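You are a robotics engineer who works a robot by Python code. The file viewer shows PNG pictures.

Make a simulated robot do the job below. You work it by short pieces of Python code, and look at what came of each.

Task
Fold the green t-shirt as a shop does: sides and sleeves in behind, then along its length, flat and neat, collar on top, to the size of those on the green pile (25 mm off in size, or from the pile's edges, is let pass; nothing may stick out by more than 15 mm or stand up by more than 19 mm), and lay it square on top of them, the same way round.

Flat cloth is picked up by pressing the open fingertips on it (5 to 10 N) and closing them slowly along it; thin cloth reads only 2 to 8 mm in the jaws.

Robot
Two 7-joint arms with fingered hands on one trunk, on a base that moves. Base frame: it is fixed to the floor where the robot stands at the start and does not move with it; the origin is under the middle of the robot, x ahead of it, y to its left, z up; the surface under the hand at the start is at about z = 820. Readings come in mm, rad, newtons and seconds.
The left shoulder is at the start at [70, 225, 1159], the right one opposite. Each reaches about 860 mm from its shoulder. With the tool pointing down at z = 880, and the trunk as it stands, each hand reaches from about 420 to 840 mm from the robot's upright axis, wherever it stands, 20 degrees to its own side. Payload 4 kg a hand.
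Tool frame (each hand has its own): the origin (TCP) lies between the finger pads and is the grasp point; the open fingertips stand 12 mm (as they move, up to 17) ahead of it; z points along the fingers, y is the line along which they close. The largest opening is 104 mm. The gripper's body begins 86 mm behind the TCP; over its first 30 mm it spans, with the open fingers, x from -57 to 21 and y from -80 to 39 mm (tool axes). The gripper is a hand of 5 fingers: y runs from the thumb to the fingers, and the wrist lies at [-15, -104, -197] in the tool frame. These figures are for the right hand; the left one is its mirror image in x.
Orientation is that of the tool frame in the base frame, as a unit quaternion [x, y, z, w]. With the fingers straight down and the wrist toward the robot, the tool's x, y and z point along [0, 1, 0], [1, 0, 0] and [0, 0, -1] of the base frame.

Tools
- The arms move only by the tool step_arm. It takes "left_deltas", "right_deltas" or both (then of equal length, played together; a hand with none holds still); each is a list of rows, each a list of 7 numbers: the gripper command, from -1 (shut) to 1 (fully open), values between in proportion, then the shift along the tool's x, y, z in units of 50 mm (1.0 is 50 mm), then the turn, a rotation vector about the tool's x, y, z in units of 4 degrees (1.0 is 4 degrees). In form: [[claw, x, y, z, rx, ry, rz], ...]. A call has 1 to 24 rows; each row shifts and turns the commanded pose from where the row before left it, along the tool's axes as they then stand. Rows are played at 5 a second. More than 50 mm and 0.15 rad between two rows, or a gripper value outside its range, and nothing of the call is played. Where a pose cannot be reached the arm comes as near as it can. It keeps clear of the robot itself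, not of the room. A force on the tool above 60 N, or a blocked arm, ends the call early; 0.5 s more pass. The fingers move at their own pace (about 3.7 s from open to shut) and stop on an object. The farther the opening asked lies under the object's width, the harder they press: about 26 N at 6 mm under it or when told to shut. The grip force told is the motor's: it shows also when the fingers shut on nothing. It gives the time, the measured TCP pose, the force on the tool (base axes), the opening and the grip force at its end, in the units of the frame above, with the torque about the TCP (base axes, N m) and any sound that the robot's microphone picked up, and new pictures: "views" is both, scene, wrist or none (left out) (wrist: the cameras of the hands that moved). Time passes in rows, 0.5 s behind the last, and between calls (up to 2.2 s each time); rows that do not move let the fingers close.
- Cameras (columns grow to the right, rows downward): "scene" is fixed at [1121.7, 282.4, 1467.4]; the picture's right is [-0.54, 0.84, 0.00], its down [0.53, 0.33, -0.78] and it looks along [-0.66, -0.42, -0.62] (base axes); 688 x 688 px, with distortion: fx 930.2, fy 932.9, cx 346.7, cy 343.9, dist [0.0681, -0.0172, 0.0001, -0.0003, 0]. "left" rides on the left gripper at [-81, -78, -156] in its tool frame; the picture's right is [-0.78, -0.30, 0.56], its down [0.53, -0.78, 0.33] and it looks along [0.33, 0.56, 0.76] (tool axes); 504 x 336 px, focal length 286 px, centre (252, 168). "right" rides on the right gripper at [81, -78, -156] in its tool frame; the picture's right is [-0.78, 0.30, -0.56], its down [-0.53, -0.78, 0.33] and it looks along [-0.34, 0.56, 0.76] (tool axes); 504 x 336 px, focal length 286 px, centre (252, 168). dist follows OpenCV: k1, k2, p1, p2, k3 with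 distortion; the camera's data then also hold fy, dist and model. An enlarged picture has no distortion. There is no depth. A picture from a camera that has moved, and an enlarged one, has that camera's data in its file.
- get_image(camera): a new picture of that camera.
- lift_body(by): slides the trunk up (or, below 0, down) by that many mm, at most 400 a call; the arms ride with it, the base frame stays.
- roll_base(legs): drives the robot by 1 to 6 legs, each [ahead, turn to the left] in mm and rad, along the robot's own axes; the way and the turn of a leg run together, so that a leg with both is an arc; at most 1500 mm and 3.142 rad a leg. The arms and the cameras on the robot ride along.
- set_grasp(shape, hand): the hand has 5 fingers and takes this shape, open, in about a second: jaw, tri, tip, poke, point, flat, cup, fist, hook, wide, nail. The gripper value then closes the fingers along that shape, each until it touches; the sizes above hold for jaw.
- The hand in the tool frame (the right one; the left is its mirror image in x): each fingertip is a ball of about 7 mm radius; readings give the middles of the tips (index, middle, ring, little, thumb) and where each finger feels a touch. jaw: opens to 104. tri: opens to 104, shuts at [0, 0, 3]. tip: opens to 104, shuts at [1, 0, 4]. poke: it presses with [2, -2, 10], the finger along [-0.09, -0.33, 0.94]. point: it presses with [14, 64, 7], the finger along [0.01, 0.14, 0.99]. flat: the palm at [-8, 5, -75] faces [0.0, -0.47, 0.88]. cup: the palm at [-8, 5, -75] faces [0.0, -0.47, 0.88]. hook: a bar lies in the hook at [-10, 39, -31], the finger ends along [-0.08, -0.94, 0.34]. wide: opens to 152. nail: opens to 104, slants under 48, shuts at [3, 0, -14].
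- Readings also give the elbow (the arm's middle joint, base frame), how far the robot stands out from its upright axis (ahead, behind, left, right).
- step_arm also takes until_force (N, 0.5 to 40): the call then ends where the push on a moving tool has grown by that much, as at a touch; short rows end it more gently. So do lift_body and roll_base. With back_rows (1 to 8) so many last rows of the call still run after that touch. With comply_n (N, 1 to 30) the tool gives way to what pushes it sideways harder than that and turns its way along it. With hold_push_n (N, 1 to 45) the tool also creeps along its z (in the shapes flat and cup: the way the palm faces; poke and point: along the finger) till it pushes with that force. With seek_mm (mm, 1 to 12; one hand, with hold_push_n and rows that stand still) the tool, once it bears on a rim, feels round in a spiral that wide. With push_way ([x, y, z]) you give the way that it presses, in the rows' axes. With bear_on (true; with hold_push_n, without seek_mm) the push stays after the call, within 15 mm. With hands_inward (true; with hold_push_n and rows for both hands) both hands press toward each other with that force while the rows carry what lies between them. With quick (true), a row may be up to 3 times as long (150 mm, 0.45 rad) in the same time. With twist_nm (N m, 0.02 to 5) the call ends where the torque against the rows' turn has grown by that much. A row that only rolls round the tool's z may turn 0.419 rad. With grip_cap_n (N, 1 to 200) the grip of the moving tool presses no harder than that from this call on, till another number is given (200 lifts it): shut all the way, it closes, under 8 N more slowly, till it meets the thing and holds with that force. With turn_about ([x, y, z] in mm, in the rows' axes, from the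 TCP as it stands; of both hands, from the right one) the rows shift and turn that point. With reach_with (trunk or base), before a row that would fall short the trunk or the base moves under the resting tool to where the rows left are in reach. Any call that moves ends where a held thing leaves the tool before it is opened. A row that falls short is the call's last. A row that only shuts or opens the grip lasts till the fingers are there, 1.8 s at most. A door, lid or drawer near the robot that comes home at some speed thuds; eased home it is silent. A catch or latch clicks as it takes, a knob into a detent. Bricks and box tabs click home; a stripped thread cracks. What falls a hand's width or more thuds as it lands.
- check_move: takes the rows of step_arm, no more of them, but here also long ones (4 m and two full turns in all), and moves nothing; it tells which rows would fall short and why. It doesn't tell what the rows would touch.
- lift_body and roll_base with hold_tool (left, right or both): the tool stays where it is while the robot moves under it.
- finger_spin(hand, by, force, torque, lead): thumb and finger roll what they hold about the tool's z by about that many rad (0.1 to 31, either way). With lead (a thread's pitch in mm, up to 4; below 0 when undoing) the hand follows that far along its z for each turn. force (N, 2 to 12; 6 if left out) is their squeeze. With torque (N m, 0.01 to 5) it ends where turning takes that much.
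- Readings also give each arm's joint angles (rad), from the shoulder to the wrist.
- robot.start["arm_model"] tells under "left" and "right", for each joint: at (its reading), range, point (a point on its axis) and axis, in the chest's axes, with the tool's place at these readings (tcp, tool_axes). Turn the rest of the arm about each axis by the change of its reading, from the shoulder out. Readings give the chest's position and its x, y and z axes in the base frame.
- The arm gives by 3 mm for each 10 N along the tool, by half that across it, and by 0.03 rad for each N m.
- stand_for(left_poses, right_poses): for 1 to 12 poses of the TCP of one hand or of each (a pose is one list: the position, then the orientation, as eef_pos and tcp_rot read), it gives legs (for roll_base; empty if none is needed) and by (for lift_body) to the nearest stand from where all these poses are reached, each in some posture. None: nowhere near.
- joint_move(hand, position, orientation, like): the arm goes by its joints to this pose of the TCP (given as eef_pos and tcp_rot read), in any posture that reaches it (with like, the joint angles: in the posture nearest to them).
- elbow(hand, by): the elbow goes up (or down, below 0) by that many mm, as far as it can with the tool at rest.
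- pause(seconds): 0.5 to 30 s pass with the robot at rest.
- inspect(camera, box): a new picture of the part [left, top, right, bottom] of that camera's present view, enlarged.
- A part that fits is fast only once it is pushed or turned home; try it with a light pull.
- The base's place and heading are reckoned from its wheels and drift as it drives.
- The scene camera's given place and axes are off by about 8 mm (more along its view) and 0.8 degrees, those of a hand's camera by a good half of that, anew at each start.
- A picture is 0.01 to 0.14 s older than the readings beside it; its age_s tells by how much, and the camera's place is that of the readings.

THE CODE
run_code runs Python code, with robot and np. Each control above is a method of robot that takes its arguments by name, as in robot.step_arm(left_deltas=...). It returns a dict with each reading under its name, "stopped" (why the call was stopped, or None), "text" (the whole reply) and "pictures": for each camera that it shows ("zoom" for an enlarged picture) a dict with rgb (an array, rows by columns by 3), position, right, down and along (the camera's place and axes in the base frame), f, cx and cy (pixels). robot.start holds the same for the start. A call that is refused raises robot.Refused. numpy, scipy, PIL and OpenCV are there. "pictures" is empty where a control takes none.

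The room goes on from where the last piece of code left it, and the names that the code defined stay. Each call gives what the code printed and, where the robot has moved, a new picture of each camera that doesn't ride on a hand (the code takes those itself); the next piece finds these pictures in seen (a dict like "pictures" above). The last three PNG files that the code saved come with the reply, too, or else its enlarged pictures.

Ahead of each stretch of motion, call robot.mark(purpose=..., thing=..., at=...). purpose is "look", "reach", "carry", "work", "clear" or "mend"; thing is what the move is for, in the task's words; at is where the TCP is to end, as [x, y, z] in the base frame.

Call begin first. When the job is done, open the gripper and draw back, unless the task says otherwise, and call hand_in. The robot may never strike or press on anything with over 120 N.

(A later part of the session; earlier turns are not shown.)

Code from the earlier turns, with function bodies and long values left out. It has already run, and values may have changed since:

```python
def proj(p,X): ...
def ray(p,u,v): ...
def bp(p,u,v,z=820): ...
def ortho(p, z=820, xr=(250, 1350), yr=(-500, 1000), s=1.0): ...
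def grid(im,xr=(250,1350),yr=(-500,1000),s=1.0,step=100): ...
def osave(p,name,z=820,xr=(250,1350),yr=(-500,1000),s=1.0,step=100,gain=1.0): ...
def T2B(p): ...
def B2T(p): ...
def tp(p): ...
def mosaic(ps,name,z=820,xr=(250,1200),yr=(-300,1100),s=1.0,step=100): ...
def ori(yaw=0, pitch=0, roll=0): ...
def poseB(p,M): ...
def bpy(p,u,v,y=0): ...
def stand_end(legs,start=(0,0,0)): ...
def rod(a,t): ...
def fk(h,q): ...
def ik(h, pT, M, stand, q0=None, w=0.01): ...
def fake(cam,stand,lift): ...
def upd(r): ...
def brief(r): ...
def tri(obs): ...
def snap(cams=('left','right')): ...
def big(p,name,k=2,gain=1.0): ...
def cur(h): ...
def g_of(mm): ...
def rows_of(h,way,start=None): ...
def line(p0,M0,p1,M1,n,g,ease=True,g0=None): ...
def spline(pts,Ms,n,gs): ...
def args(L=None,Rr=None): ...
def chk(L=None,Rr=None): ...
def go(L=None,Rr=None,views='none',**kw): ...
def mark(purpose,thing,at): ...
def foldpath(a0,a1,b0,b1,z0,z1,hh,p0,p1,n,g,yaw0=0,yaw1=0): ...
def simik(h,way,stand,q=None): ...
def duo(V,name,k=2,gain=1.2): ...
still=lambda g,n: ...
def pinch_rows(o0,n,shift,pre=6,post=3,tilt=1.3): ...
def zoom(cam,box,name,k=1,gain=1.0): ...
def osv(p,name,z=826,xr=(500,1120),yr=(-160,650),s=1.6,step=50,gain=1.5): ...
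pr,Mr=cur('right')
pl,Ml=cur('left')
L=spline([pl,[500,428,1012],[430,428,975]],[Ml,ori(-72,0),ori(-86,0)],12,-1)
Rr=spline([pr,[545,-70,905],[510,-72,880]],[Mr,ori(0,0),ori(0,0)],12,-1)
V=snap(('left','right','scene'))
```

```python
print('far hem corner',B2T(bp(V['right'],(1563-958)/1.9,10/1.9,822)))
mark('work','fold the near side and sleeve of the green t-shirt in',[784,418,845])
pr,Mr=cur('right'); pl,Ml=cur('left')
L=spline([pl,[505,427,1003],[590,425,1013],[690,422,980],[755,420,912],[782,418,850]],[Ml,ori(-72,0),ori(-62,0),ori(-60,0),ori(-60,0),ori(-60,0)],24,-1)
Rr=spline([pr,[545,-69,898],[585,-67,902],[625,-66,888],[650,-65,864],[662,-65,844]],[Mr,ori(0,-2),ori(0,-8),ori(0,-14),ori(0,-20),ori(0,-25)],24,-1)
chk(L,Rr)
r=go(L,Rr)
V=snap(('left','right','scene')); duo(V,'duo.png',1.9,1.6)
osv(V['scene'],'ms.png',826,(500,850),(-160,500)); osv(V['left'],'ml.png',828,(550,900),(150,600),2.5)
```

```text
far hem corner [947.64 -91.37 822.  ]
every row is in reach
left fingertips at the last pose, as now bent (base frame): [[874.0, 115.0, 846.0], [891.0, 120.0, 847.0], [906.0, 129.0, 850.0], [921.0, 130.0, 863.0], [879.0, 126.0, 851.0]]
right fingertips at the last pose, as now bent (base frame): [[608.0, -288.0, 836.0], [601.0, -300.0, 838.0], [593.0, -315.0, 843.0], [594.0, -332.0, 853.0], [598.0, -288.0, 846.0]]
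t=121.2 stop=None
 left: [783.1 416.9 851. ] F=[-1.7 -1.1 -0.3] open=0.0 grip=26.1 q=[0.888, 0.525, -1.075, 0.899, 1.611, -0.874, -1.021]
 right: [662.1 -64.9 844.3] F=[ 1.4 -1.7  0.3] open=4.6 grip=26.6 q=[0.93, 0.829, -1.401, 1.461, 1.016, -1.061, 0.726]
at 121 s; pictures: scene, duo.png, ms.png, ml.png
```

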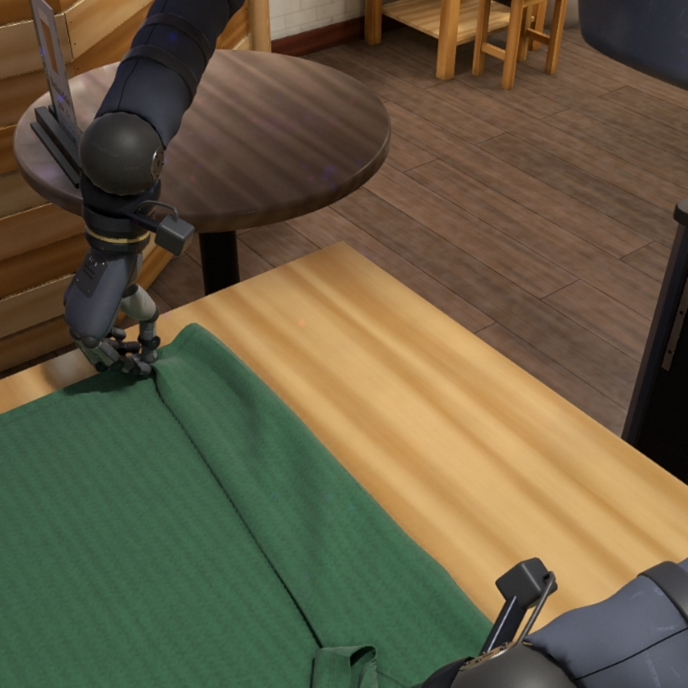

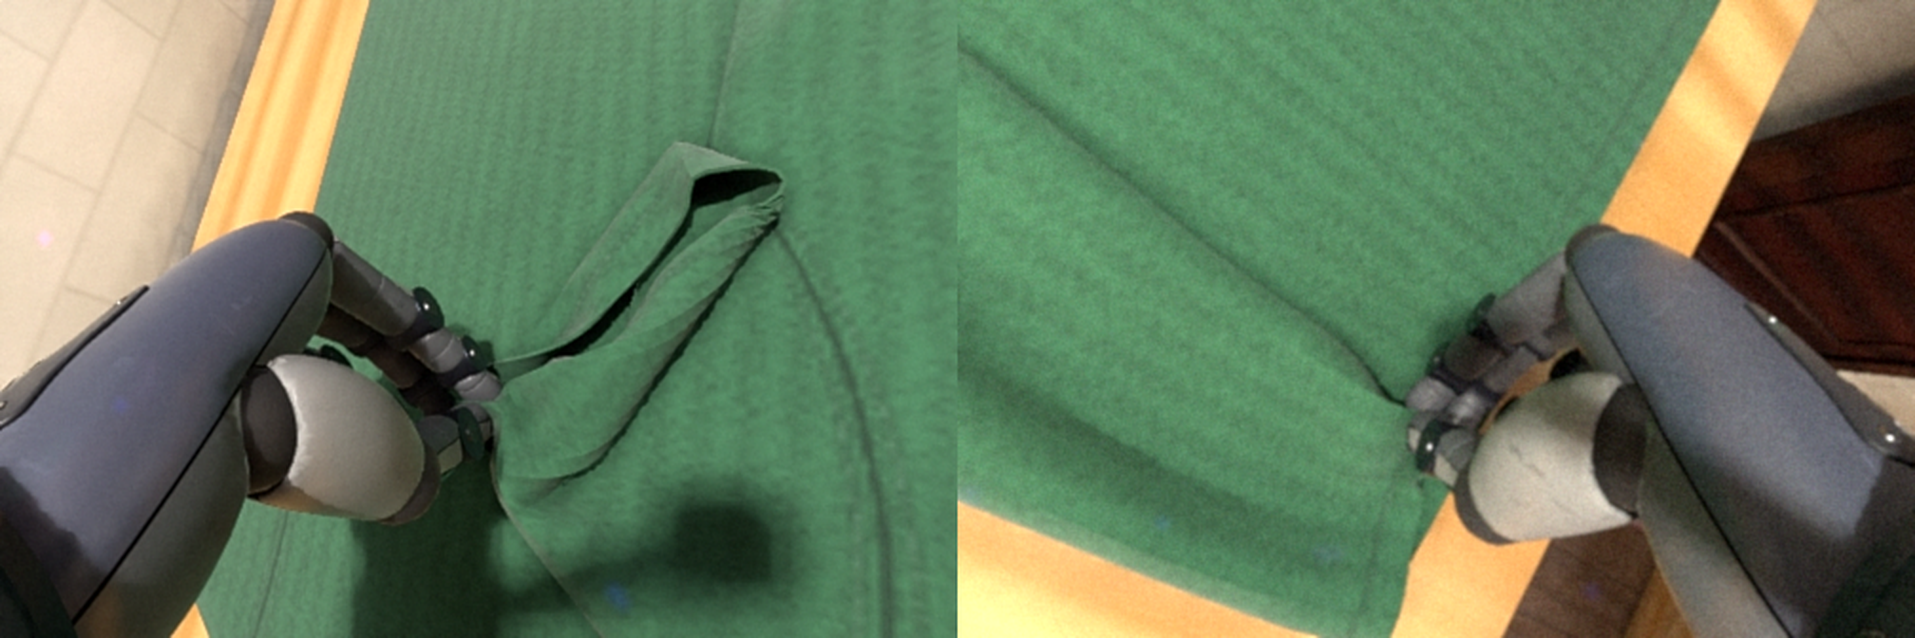

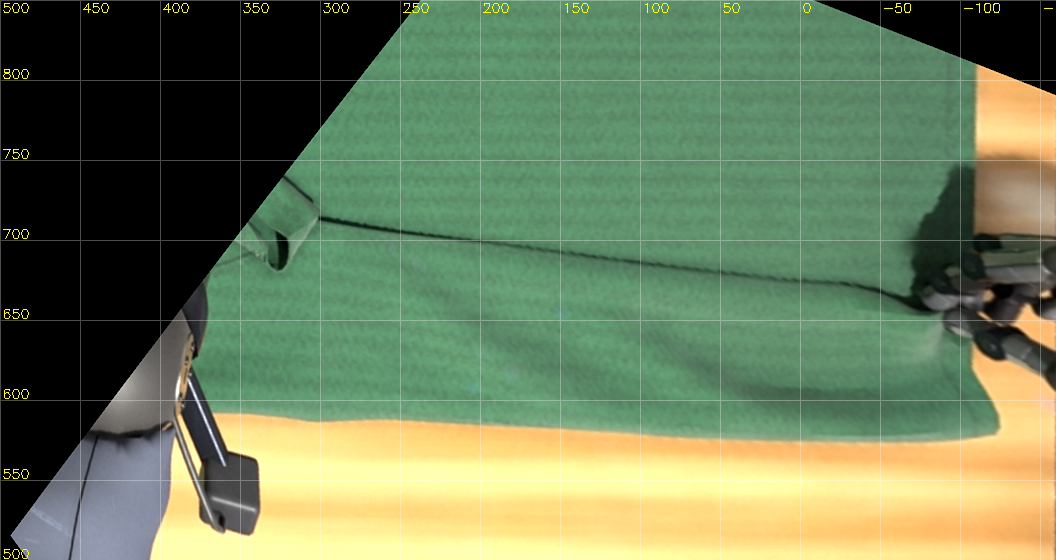

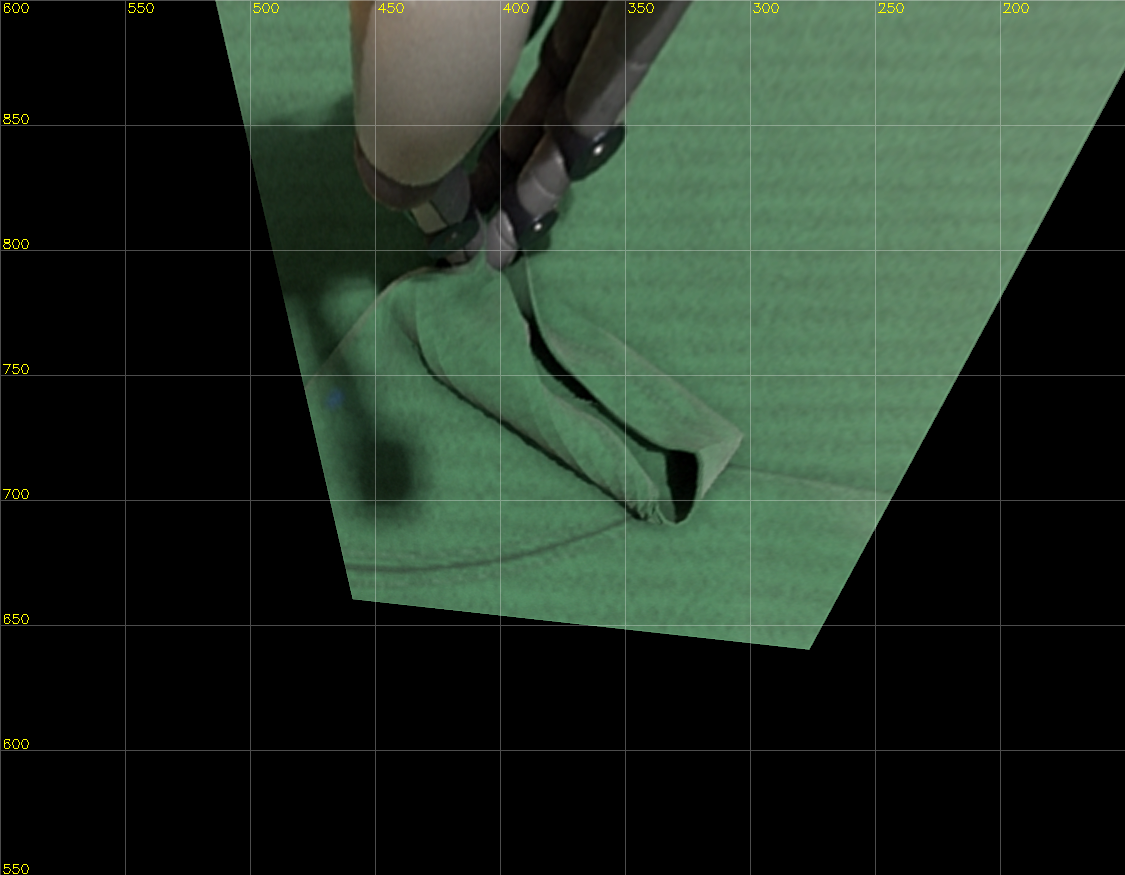

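```python
osv(V['left'],'ml.png',822,(550,1150),(-100,650),1.5); osv(V['right'],'mr.png',822,(550,1150),(-160,350),1.5)
```

```text
at 121 s; pictures: ml.png, mr.png
```

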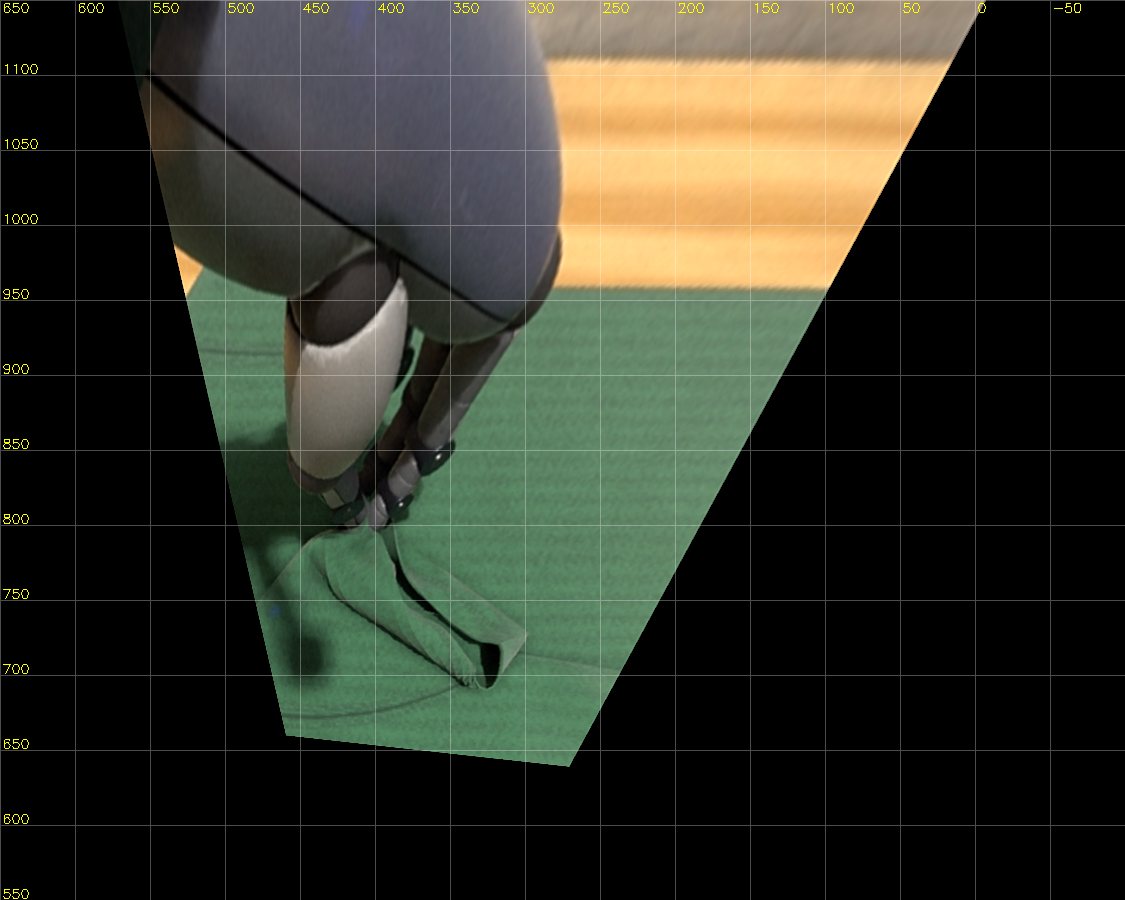

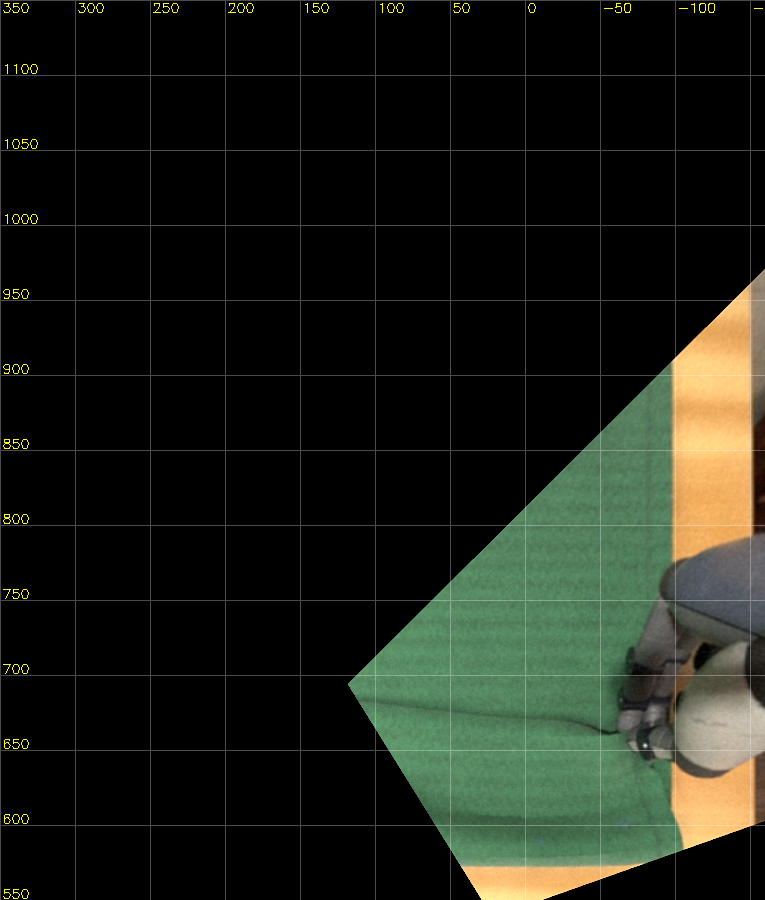

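```python
mark('mend','set the near fold of the green t-shirt on its line',[742,424,848])
pl,Ml=cur('left')
L=spline([pl,[745,420,905],[670,424,962],[572,426,982]],[Ml]*4,13,-1)
r=go(L)
V=snap(('left','scene')); 
osv(V['scene'],'ms.png',826,(500,850),(-160,500)); osv(V['left'],'ml.png',824,(450,900),(-100,600),1.6)
```

```text
t=124.4 stop=None
 left: [571.2 426.5 981.4] F=[ 0.2 -0.2 -0.1] open=0.0 grip=25.7 q=[0.728, 1.223, -1.087, 2.107, 1.346, -0.798, -0.278]
 right: [662.2 -65.  844.4] F=[ 2.2 -1.6  0. ] open=4.6 grip=25.8 q=[0.93, 0.829, -1.401, 1.461, 1.016, -1.059, 0.726]
at 125 s; pictures: scene, ms.png, ml.png
```

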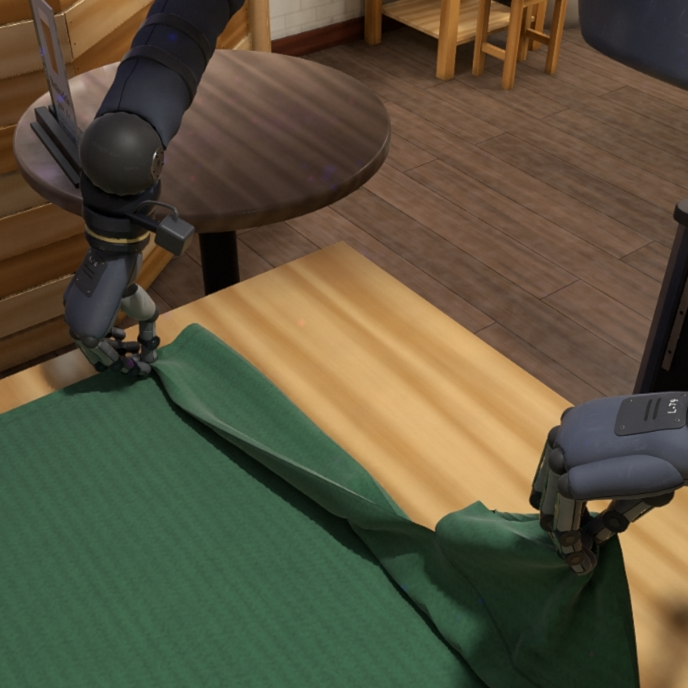

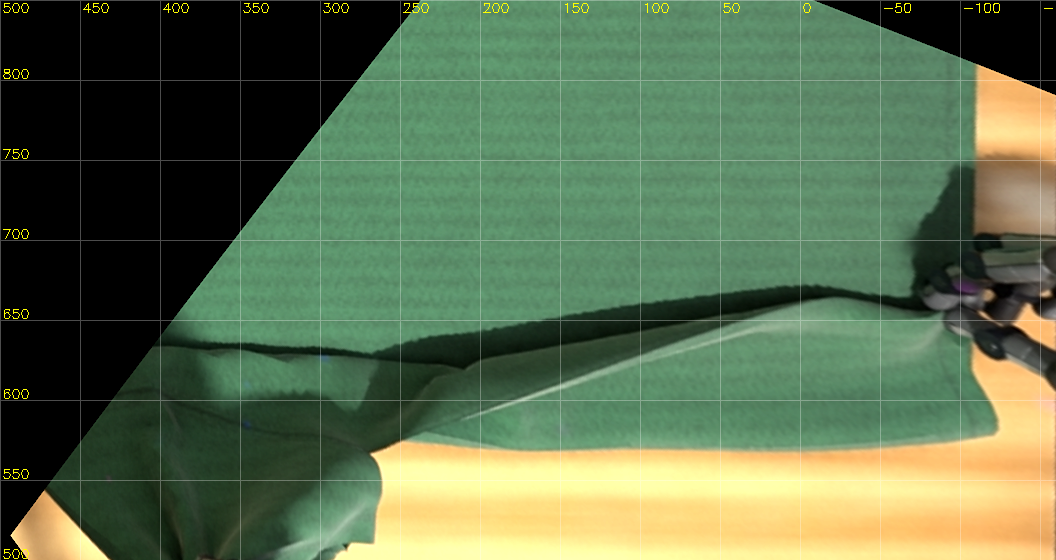

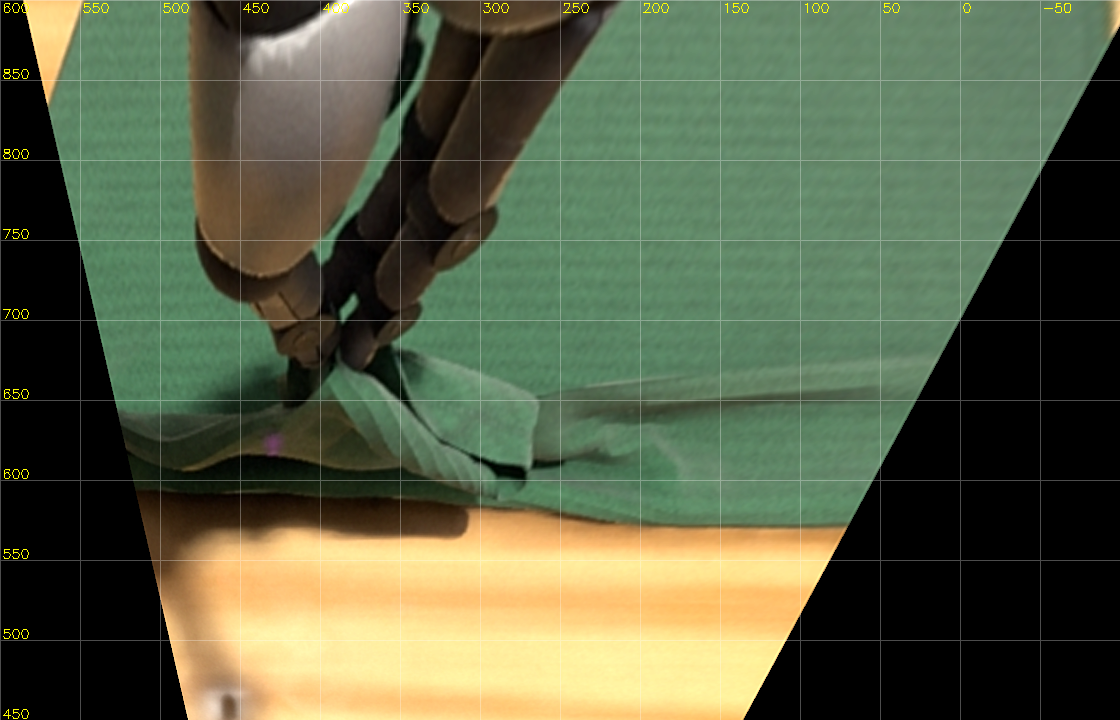

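```python
pr,Mr=cur('right'); pl,Ml=cur('left')
L=spline([pl,[515,428,992],[462,428,975]],[Ml,ori(-72,0),ori(-82,0)],9,-1)
Rr=spline([pr,[625,-65,885],[570,-66,900],[535,-67,888]],[Mr,ori(0,-14),ori(0,-4),ori(0,0)],9,-1)
chk(L,Rr)
r=go(L,Rr)
V=snap(('left','scene')); osv(V['left'],'ml.png',824,(350,900),(-100,600),1.6)
```

```text
every row is in reach
left fingertips at the last pose, as now bent (base frame): [[573.0, 237.0, 970.0], [590.0, 236.0, 971.0], [608.0, 237.0, 974.0], [622.0, 232.0, 987.0], [582.0, 245.0, 975.0]]
right fingertips at the last pose, as now bent (base frame): [[491.0, -247.0, 884.0], [483.0, -259.0, 885.0], [473.0, -273.0, 888.0], [470.0, -288.0, 900.0], [478.0, -246.0, 889.0]]
t=127.5 stop=None
 left: [462.6 428.4 975.7] F=[-0.6  0.6 -0.2] open=0.0 grip=25.9 q=[0.613, 1.407, -1.133, 2.302, 1.546, -0.754, -0.733]
 right: [534.8 -66.8 888.5] F=[ 2.  -0.8  0.6] open=4.6 grip=25.8 q=[0.597, 1.264, -1.41, 2.211, 0.14, -0.951, 1.44]
at 128 s; pictures: scene, ml.png
```

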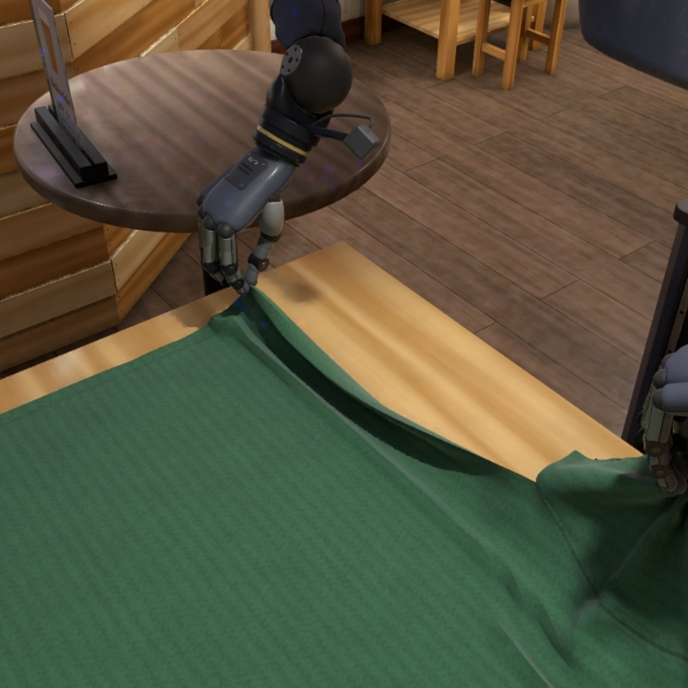

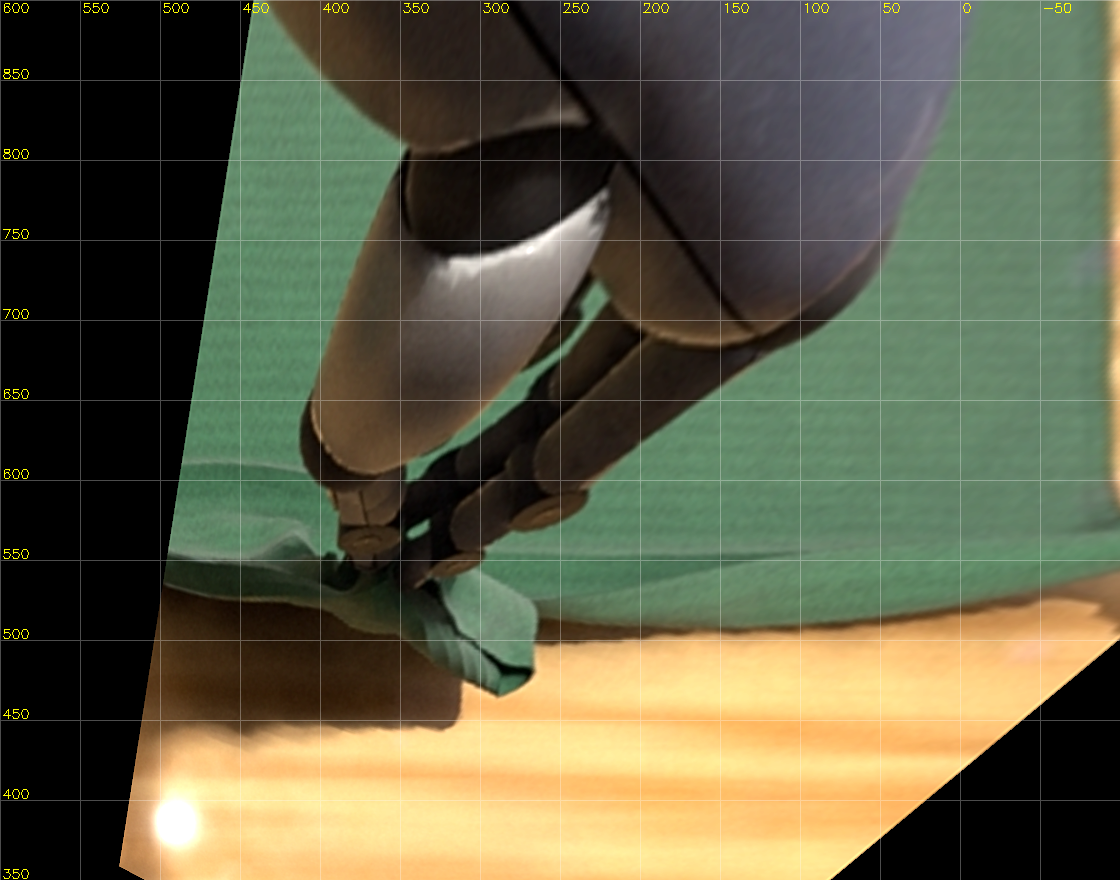

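```python
mark('work','fold the near side and sleeve of the green t-shirt in',[744,424,847])
pr,Mr=cur('right'); pl,Ml=cur('left')
L=spline([pl,[505,428,962],[574,426,966],[660,425,934],[720,424,882],[744,424,847]],[Ml,ori(-74,0),ori(-64,0),ori(-60,0),ori(-60,0),ori(-60,0)],20,-1)
Rr=spline([pr,[556,-67,890],[585,-66,892],[622,-66,880],[648,-65,860],[660,-65,843]],[Mr,ori(0,-3),ori(0,-8),ori(0,-14),ori(0,-20),ori(0,-25)],20,-1)
r=go(L,Rr)
V=snap(('left','right','scene')); duo(V,'duo.png',1.9,1.6)
osv(V['scene'],'ms.png',826,(500,850),(-160,500)); osv(V['left'],'ml.png',828,(550,900),(150,600),2.5)
```

```text
t=132.3 stop=None
 left: [743.1 422.4 845.8] F=[-0.9 -0.8  0.9] open=0.0 grip=25.6 q=[0.81, 0.646, -1.091, 1.122, 1.564, -0.831, -0.908]
 right: [660.2 -65.4 843.7] F=[ 2.1  0.7 -0.4] open=4.6 grip=25.8 q=[0.937, 0.838, -1.417, 1.473, 1.016, -1.049, 0.738]
at 134 s; pictures: scene, duo.png, ms.png, ml.png
```

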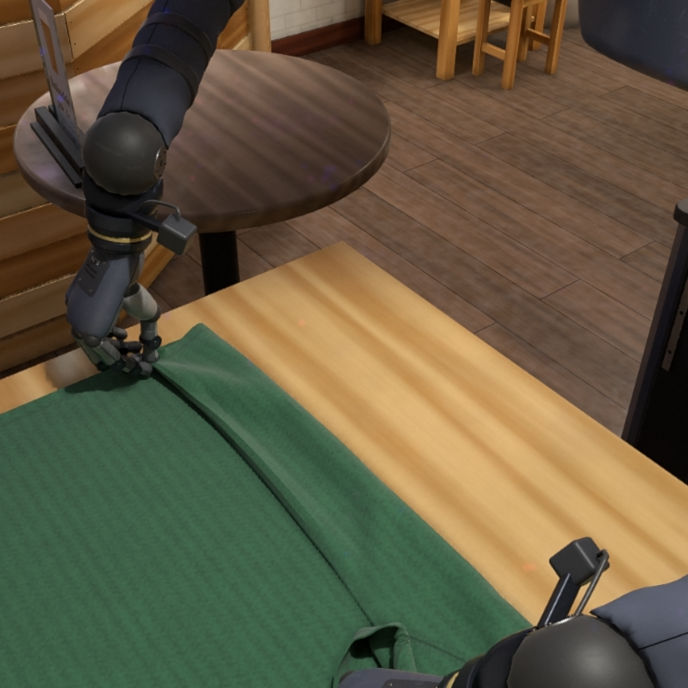

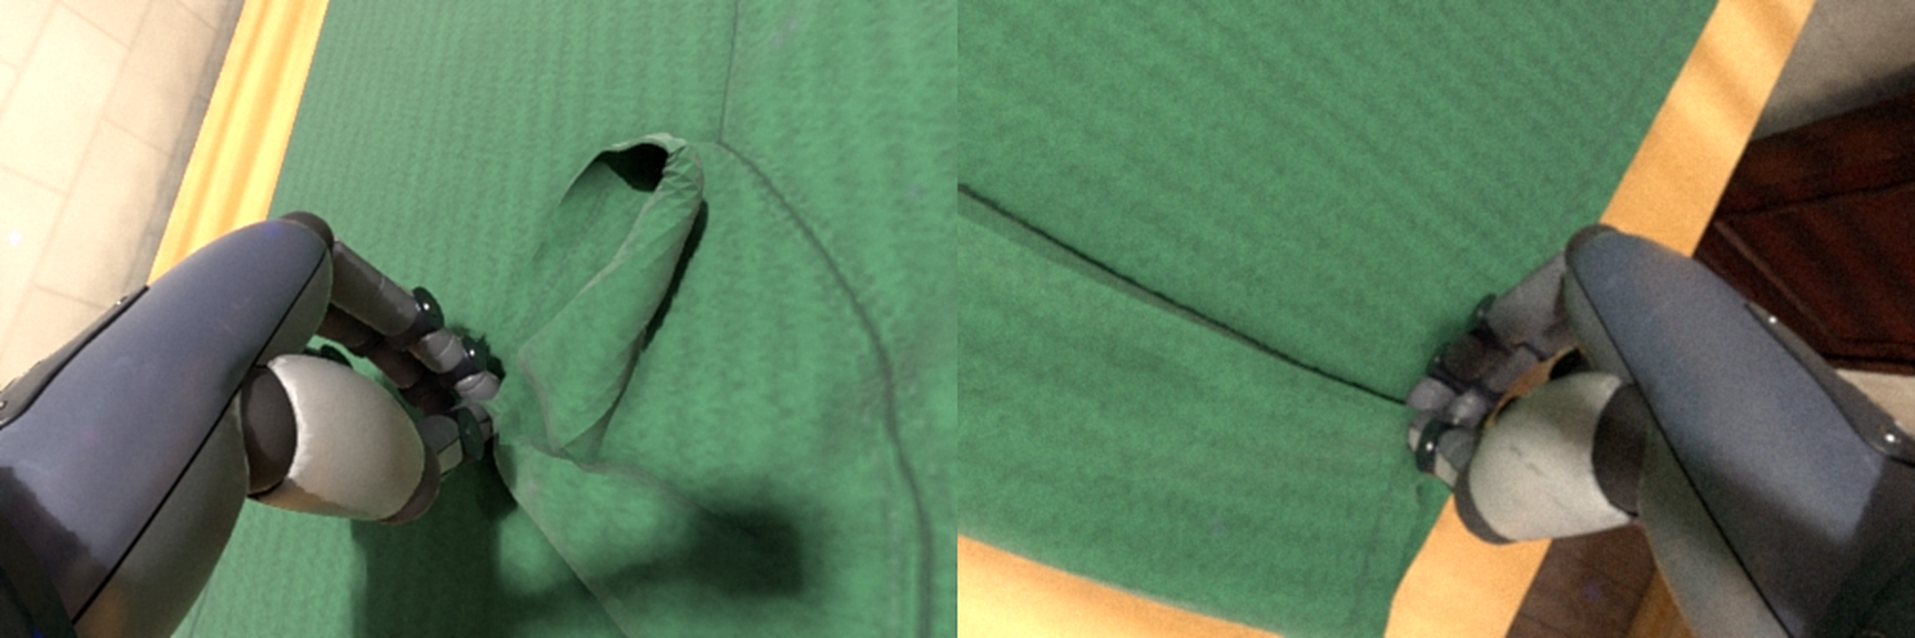

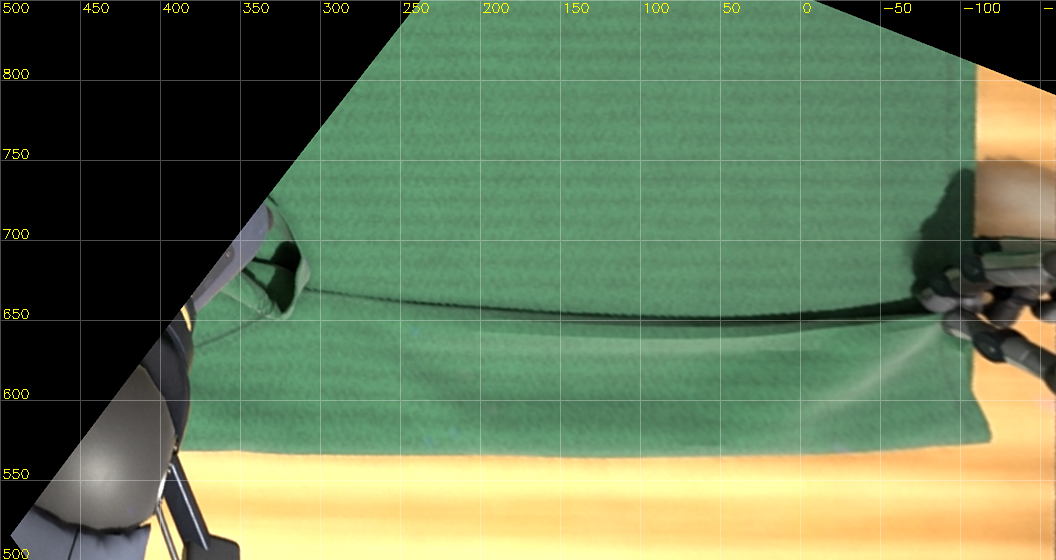

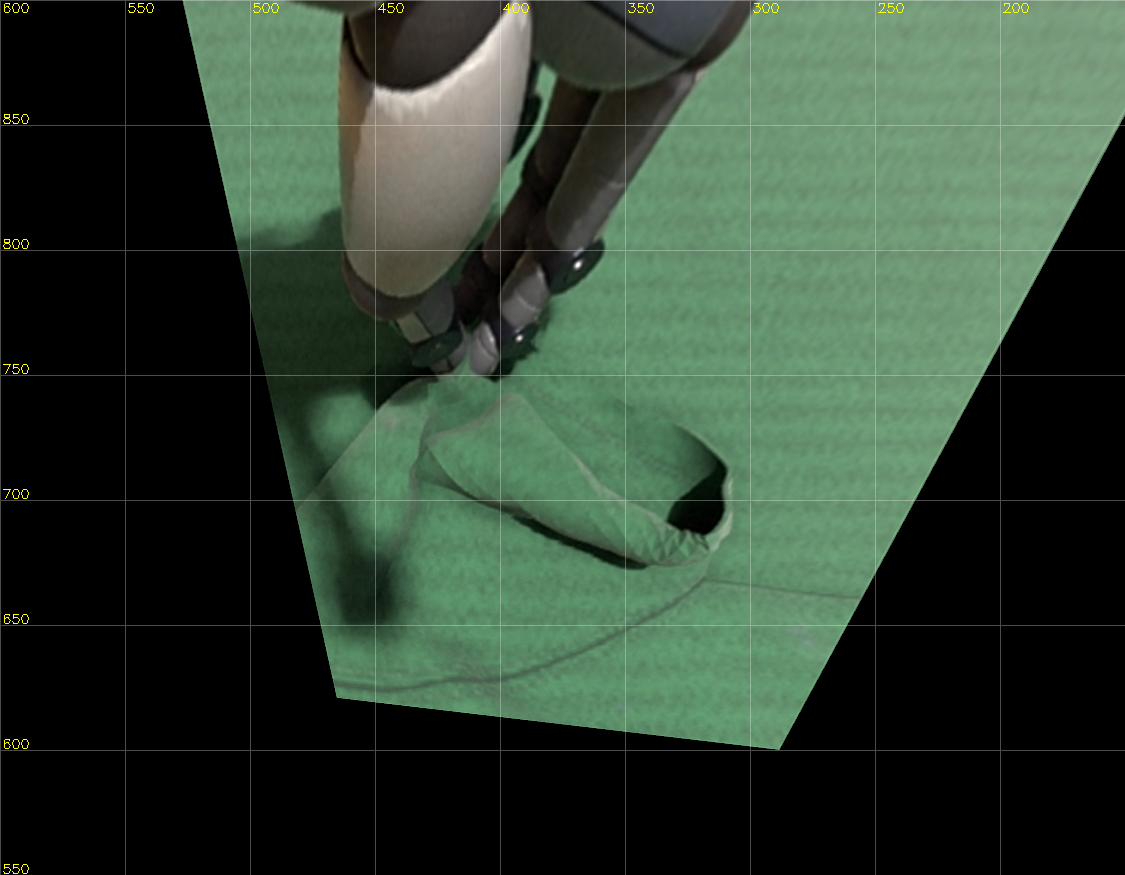

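```python
pr,Mr=cur('right'); pl,Ml=cur('left'); g=g_of(30)
pl2=np.array([755,423,842.]); pr2=np.array([664,-66,841.])
L=line(pl,Ml,pl2,Ml,3,-1)+line(pl2,Ml,pl2+[3,0,0],Ml,6,g,g0=g_of(6))
Rr=line(pr,Mr,pr2,Mr,3,-1)+line(pr2,Mr,pr2+[14,0,3],ori(0,-12),6,g,g0=g_of(6))
r=go(L,Rr)
mark('clear','near side of the green t-shirt',[760,440,930])
pr,Mr=cur('right'); pl,Ml=cur('left')
L=spline([pl,pl+[18,0,12],pl+[20,5,45],[745,450,925]],[Ml,Ml,ori(-52,-3),ori(-30,-10)],13,g)
Rr=spline([pr,[700,-66,839],[728,-66,843],[750,-60,925]],[Mr,ori(0,0),ori(0,3),ori(0,-5)],13,g)
r=go(L,Rr)
V=snap(('left','right','scene')); duo(V,'duo.png',1.9,1.6)
osv(V['scene'],'ms.png',826,(500,850),(-160,500)); osv(V['left'],'ml.png',828,(550,900),(150,600),2.5)
```

```text
t=136.8 stop=None
 left: [758.6 422.7 841.9] F=[-1.3  0.5 -0.7] open=29.8 grip=0.1 q=[0.833, 0.593, -1.077, 1.019, 1.583, -0.848, -0.97]
 right: [678.6 -65.8 843.4] F=[ 1.  -0.7 -0.6] open=29.2 grip=0.2 q=[0.888, 0.89, -1.421, 1.571, 0.761, -0.895, 0.916]
t=140.1 stop=None
 left: [745.  450.9 925.7] F=[ 0.3 -0.3  0. ] open=30.5 grip=0.1 q=[0.986, 0.791, -1.23, 1.438, 1.134, -0.953, 0.106]
 right: [749.7 -60.2 925.7] F=[-0.  -1.4 -1.3] open=31.9 grip=0.1 q=[1.031, 0.864, -1.367, 1.546, 0.806, -0.941, 0.86]
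at 140 s; pictures: scene, duo.png, ms.png, ml.png
```

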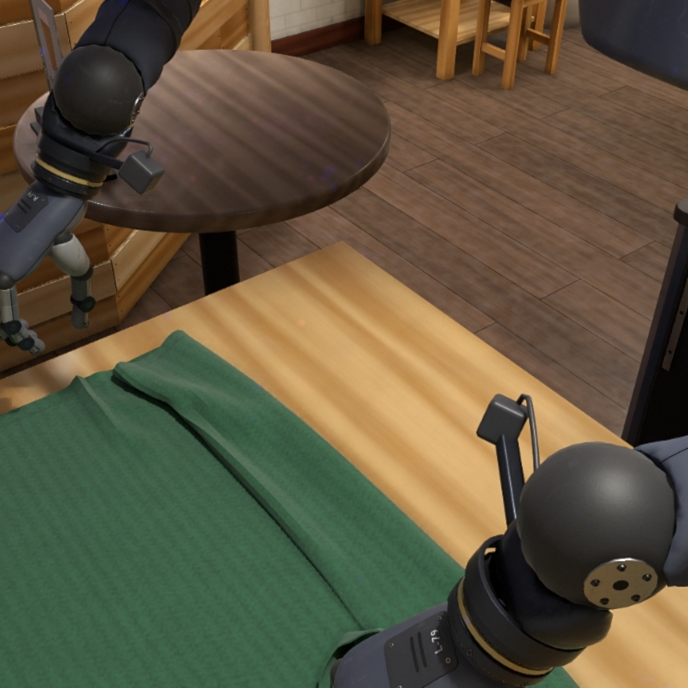

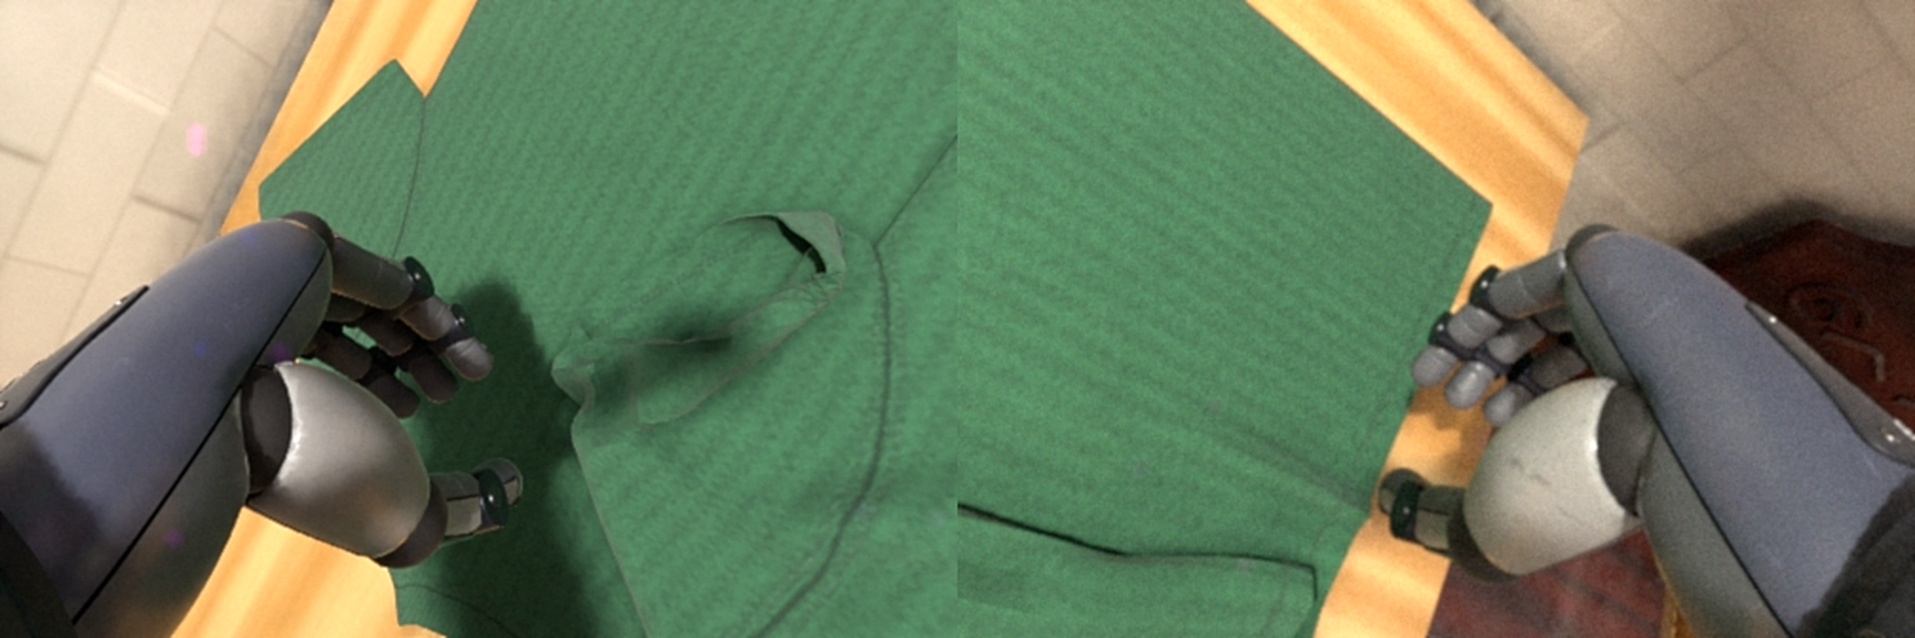

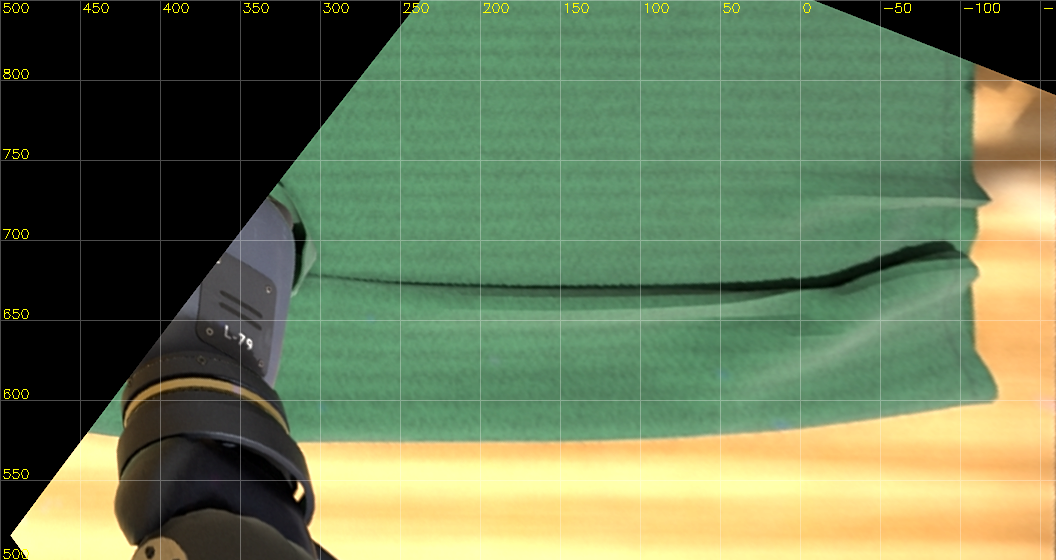

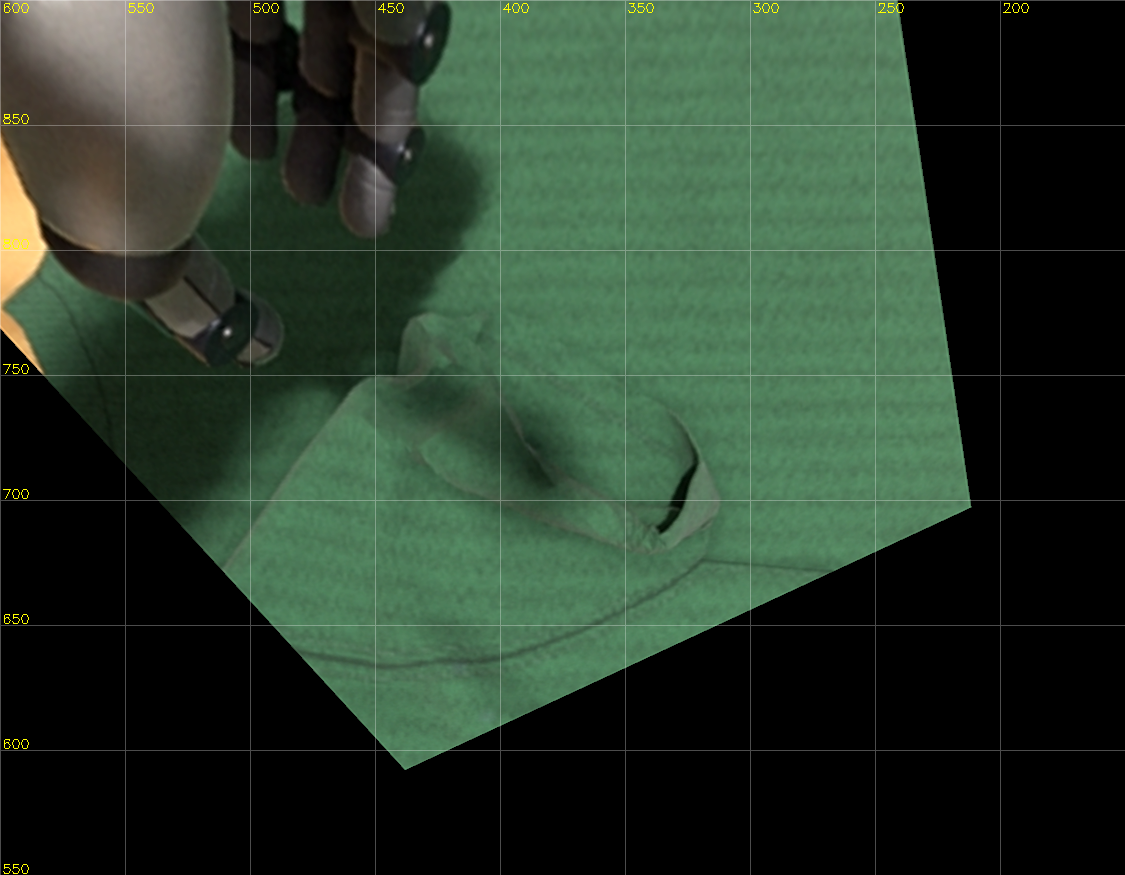

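```python
ZA=zoom('left',[270,80,480,220],'z0.png',2.4,2.0)
mark('mend','slide the near hem corner of the green t-shirt back',[622,-62,835])
pr,Mr=cur('right'); pl,Ml=cur('left')
MR=ori(0,1.3); ML=ori(-30,-18)
L=spline([pl,[690,420,915],[640,392,895]],[Ml,ori(-30,-14),ML],10,g)
Rr=spline([pr,[670,-62,890],[648,-62,841]],[Mr,MR,MR],10,g)
r=go(L,Rr)
r=upd(robot.step_arm(right_deltas=[[g,0,0,0,0,0,0]]*10+[[g,0,-24/8/50,0,0,0,0]]*8+[[g,0,0,0,0,0,0]],hold_push_n=4,views='none')); brief(r)
V=snap(('left','right','scene')); 
ZB=zoom('left',[250,90,480,243],'z1.png',2.4,2.0)
osv(V['scene'],'ms.png',826,(500,850),(-160,500))
```

```text
t=142.5 stop=None
 left: [639.7 391.6 895.2] F=[0.7 0.4 0. ] open=30.5 grip=0.1 q=[0.89, 0.789, -1.3, 1.742, 0.929, -1.126, 0.45]
 right: [647.3 -62.4 840.7] F=[ 2.  -0.6  0.9] open=31.9 grip=0.0 q=[0.712, 0.997, -1.393, 1.787, 0.271, -0.826, 1.278]
t=146.7 stop=None
 left: [639.7 391.7 895.1] F=[0.8 0.3 0.1] open=30.5 grip=0.1 q=[0.89, 0.789, -1.3, 1.74, 0.929, -1.126, 0.45]
 right: [624.4 -62.2 835.1] F=[ 3.6 -1.7  4.6] open=22.4 grip=0.6 q=[0.649, 1.026, -1.381, 1.841, 0.192, -0.834, 1.333]
at 147 s; pictures: scene, z0.png, z1.png, ms.png
```

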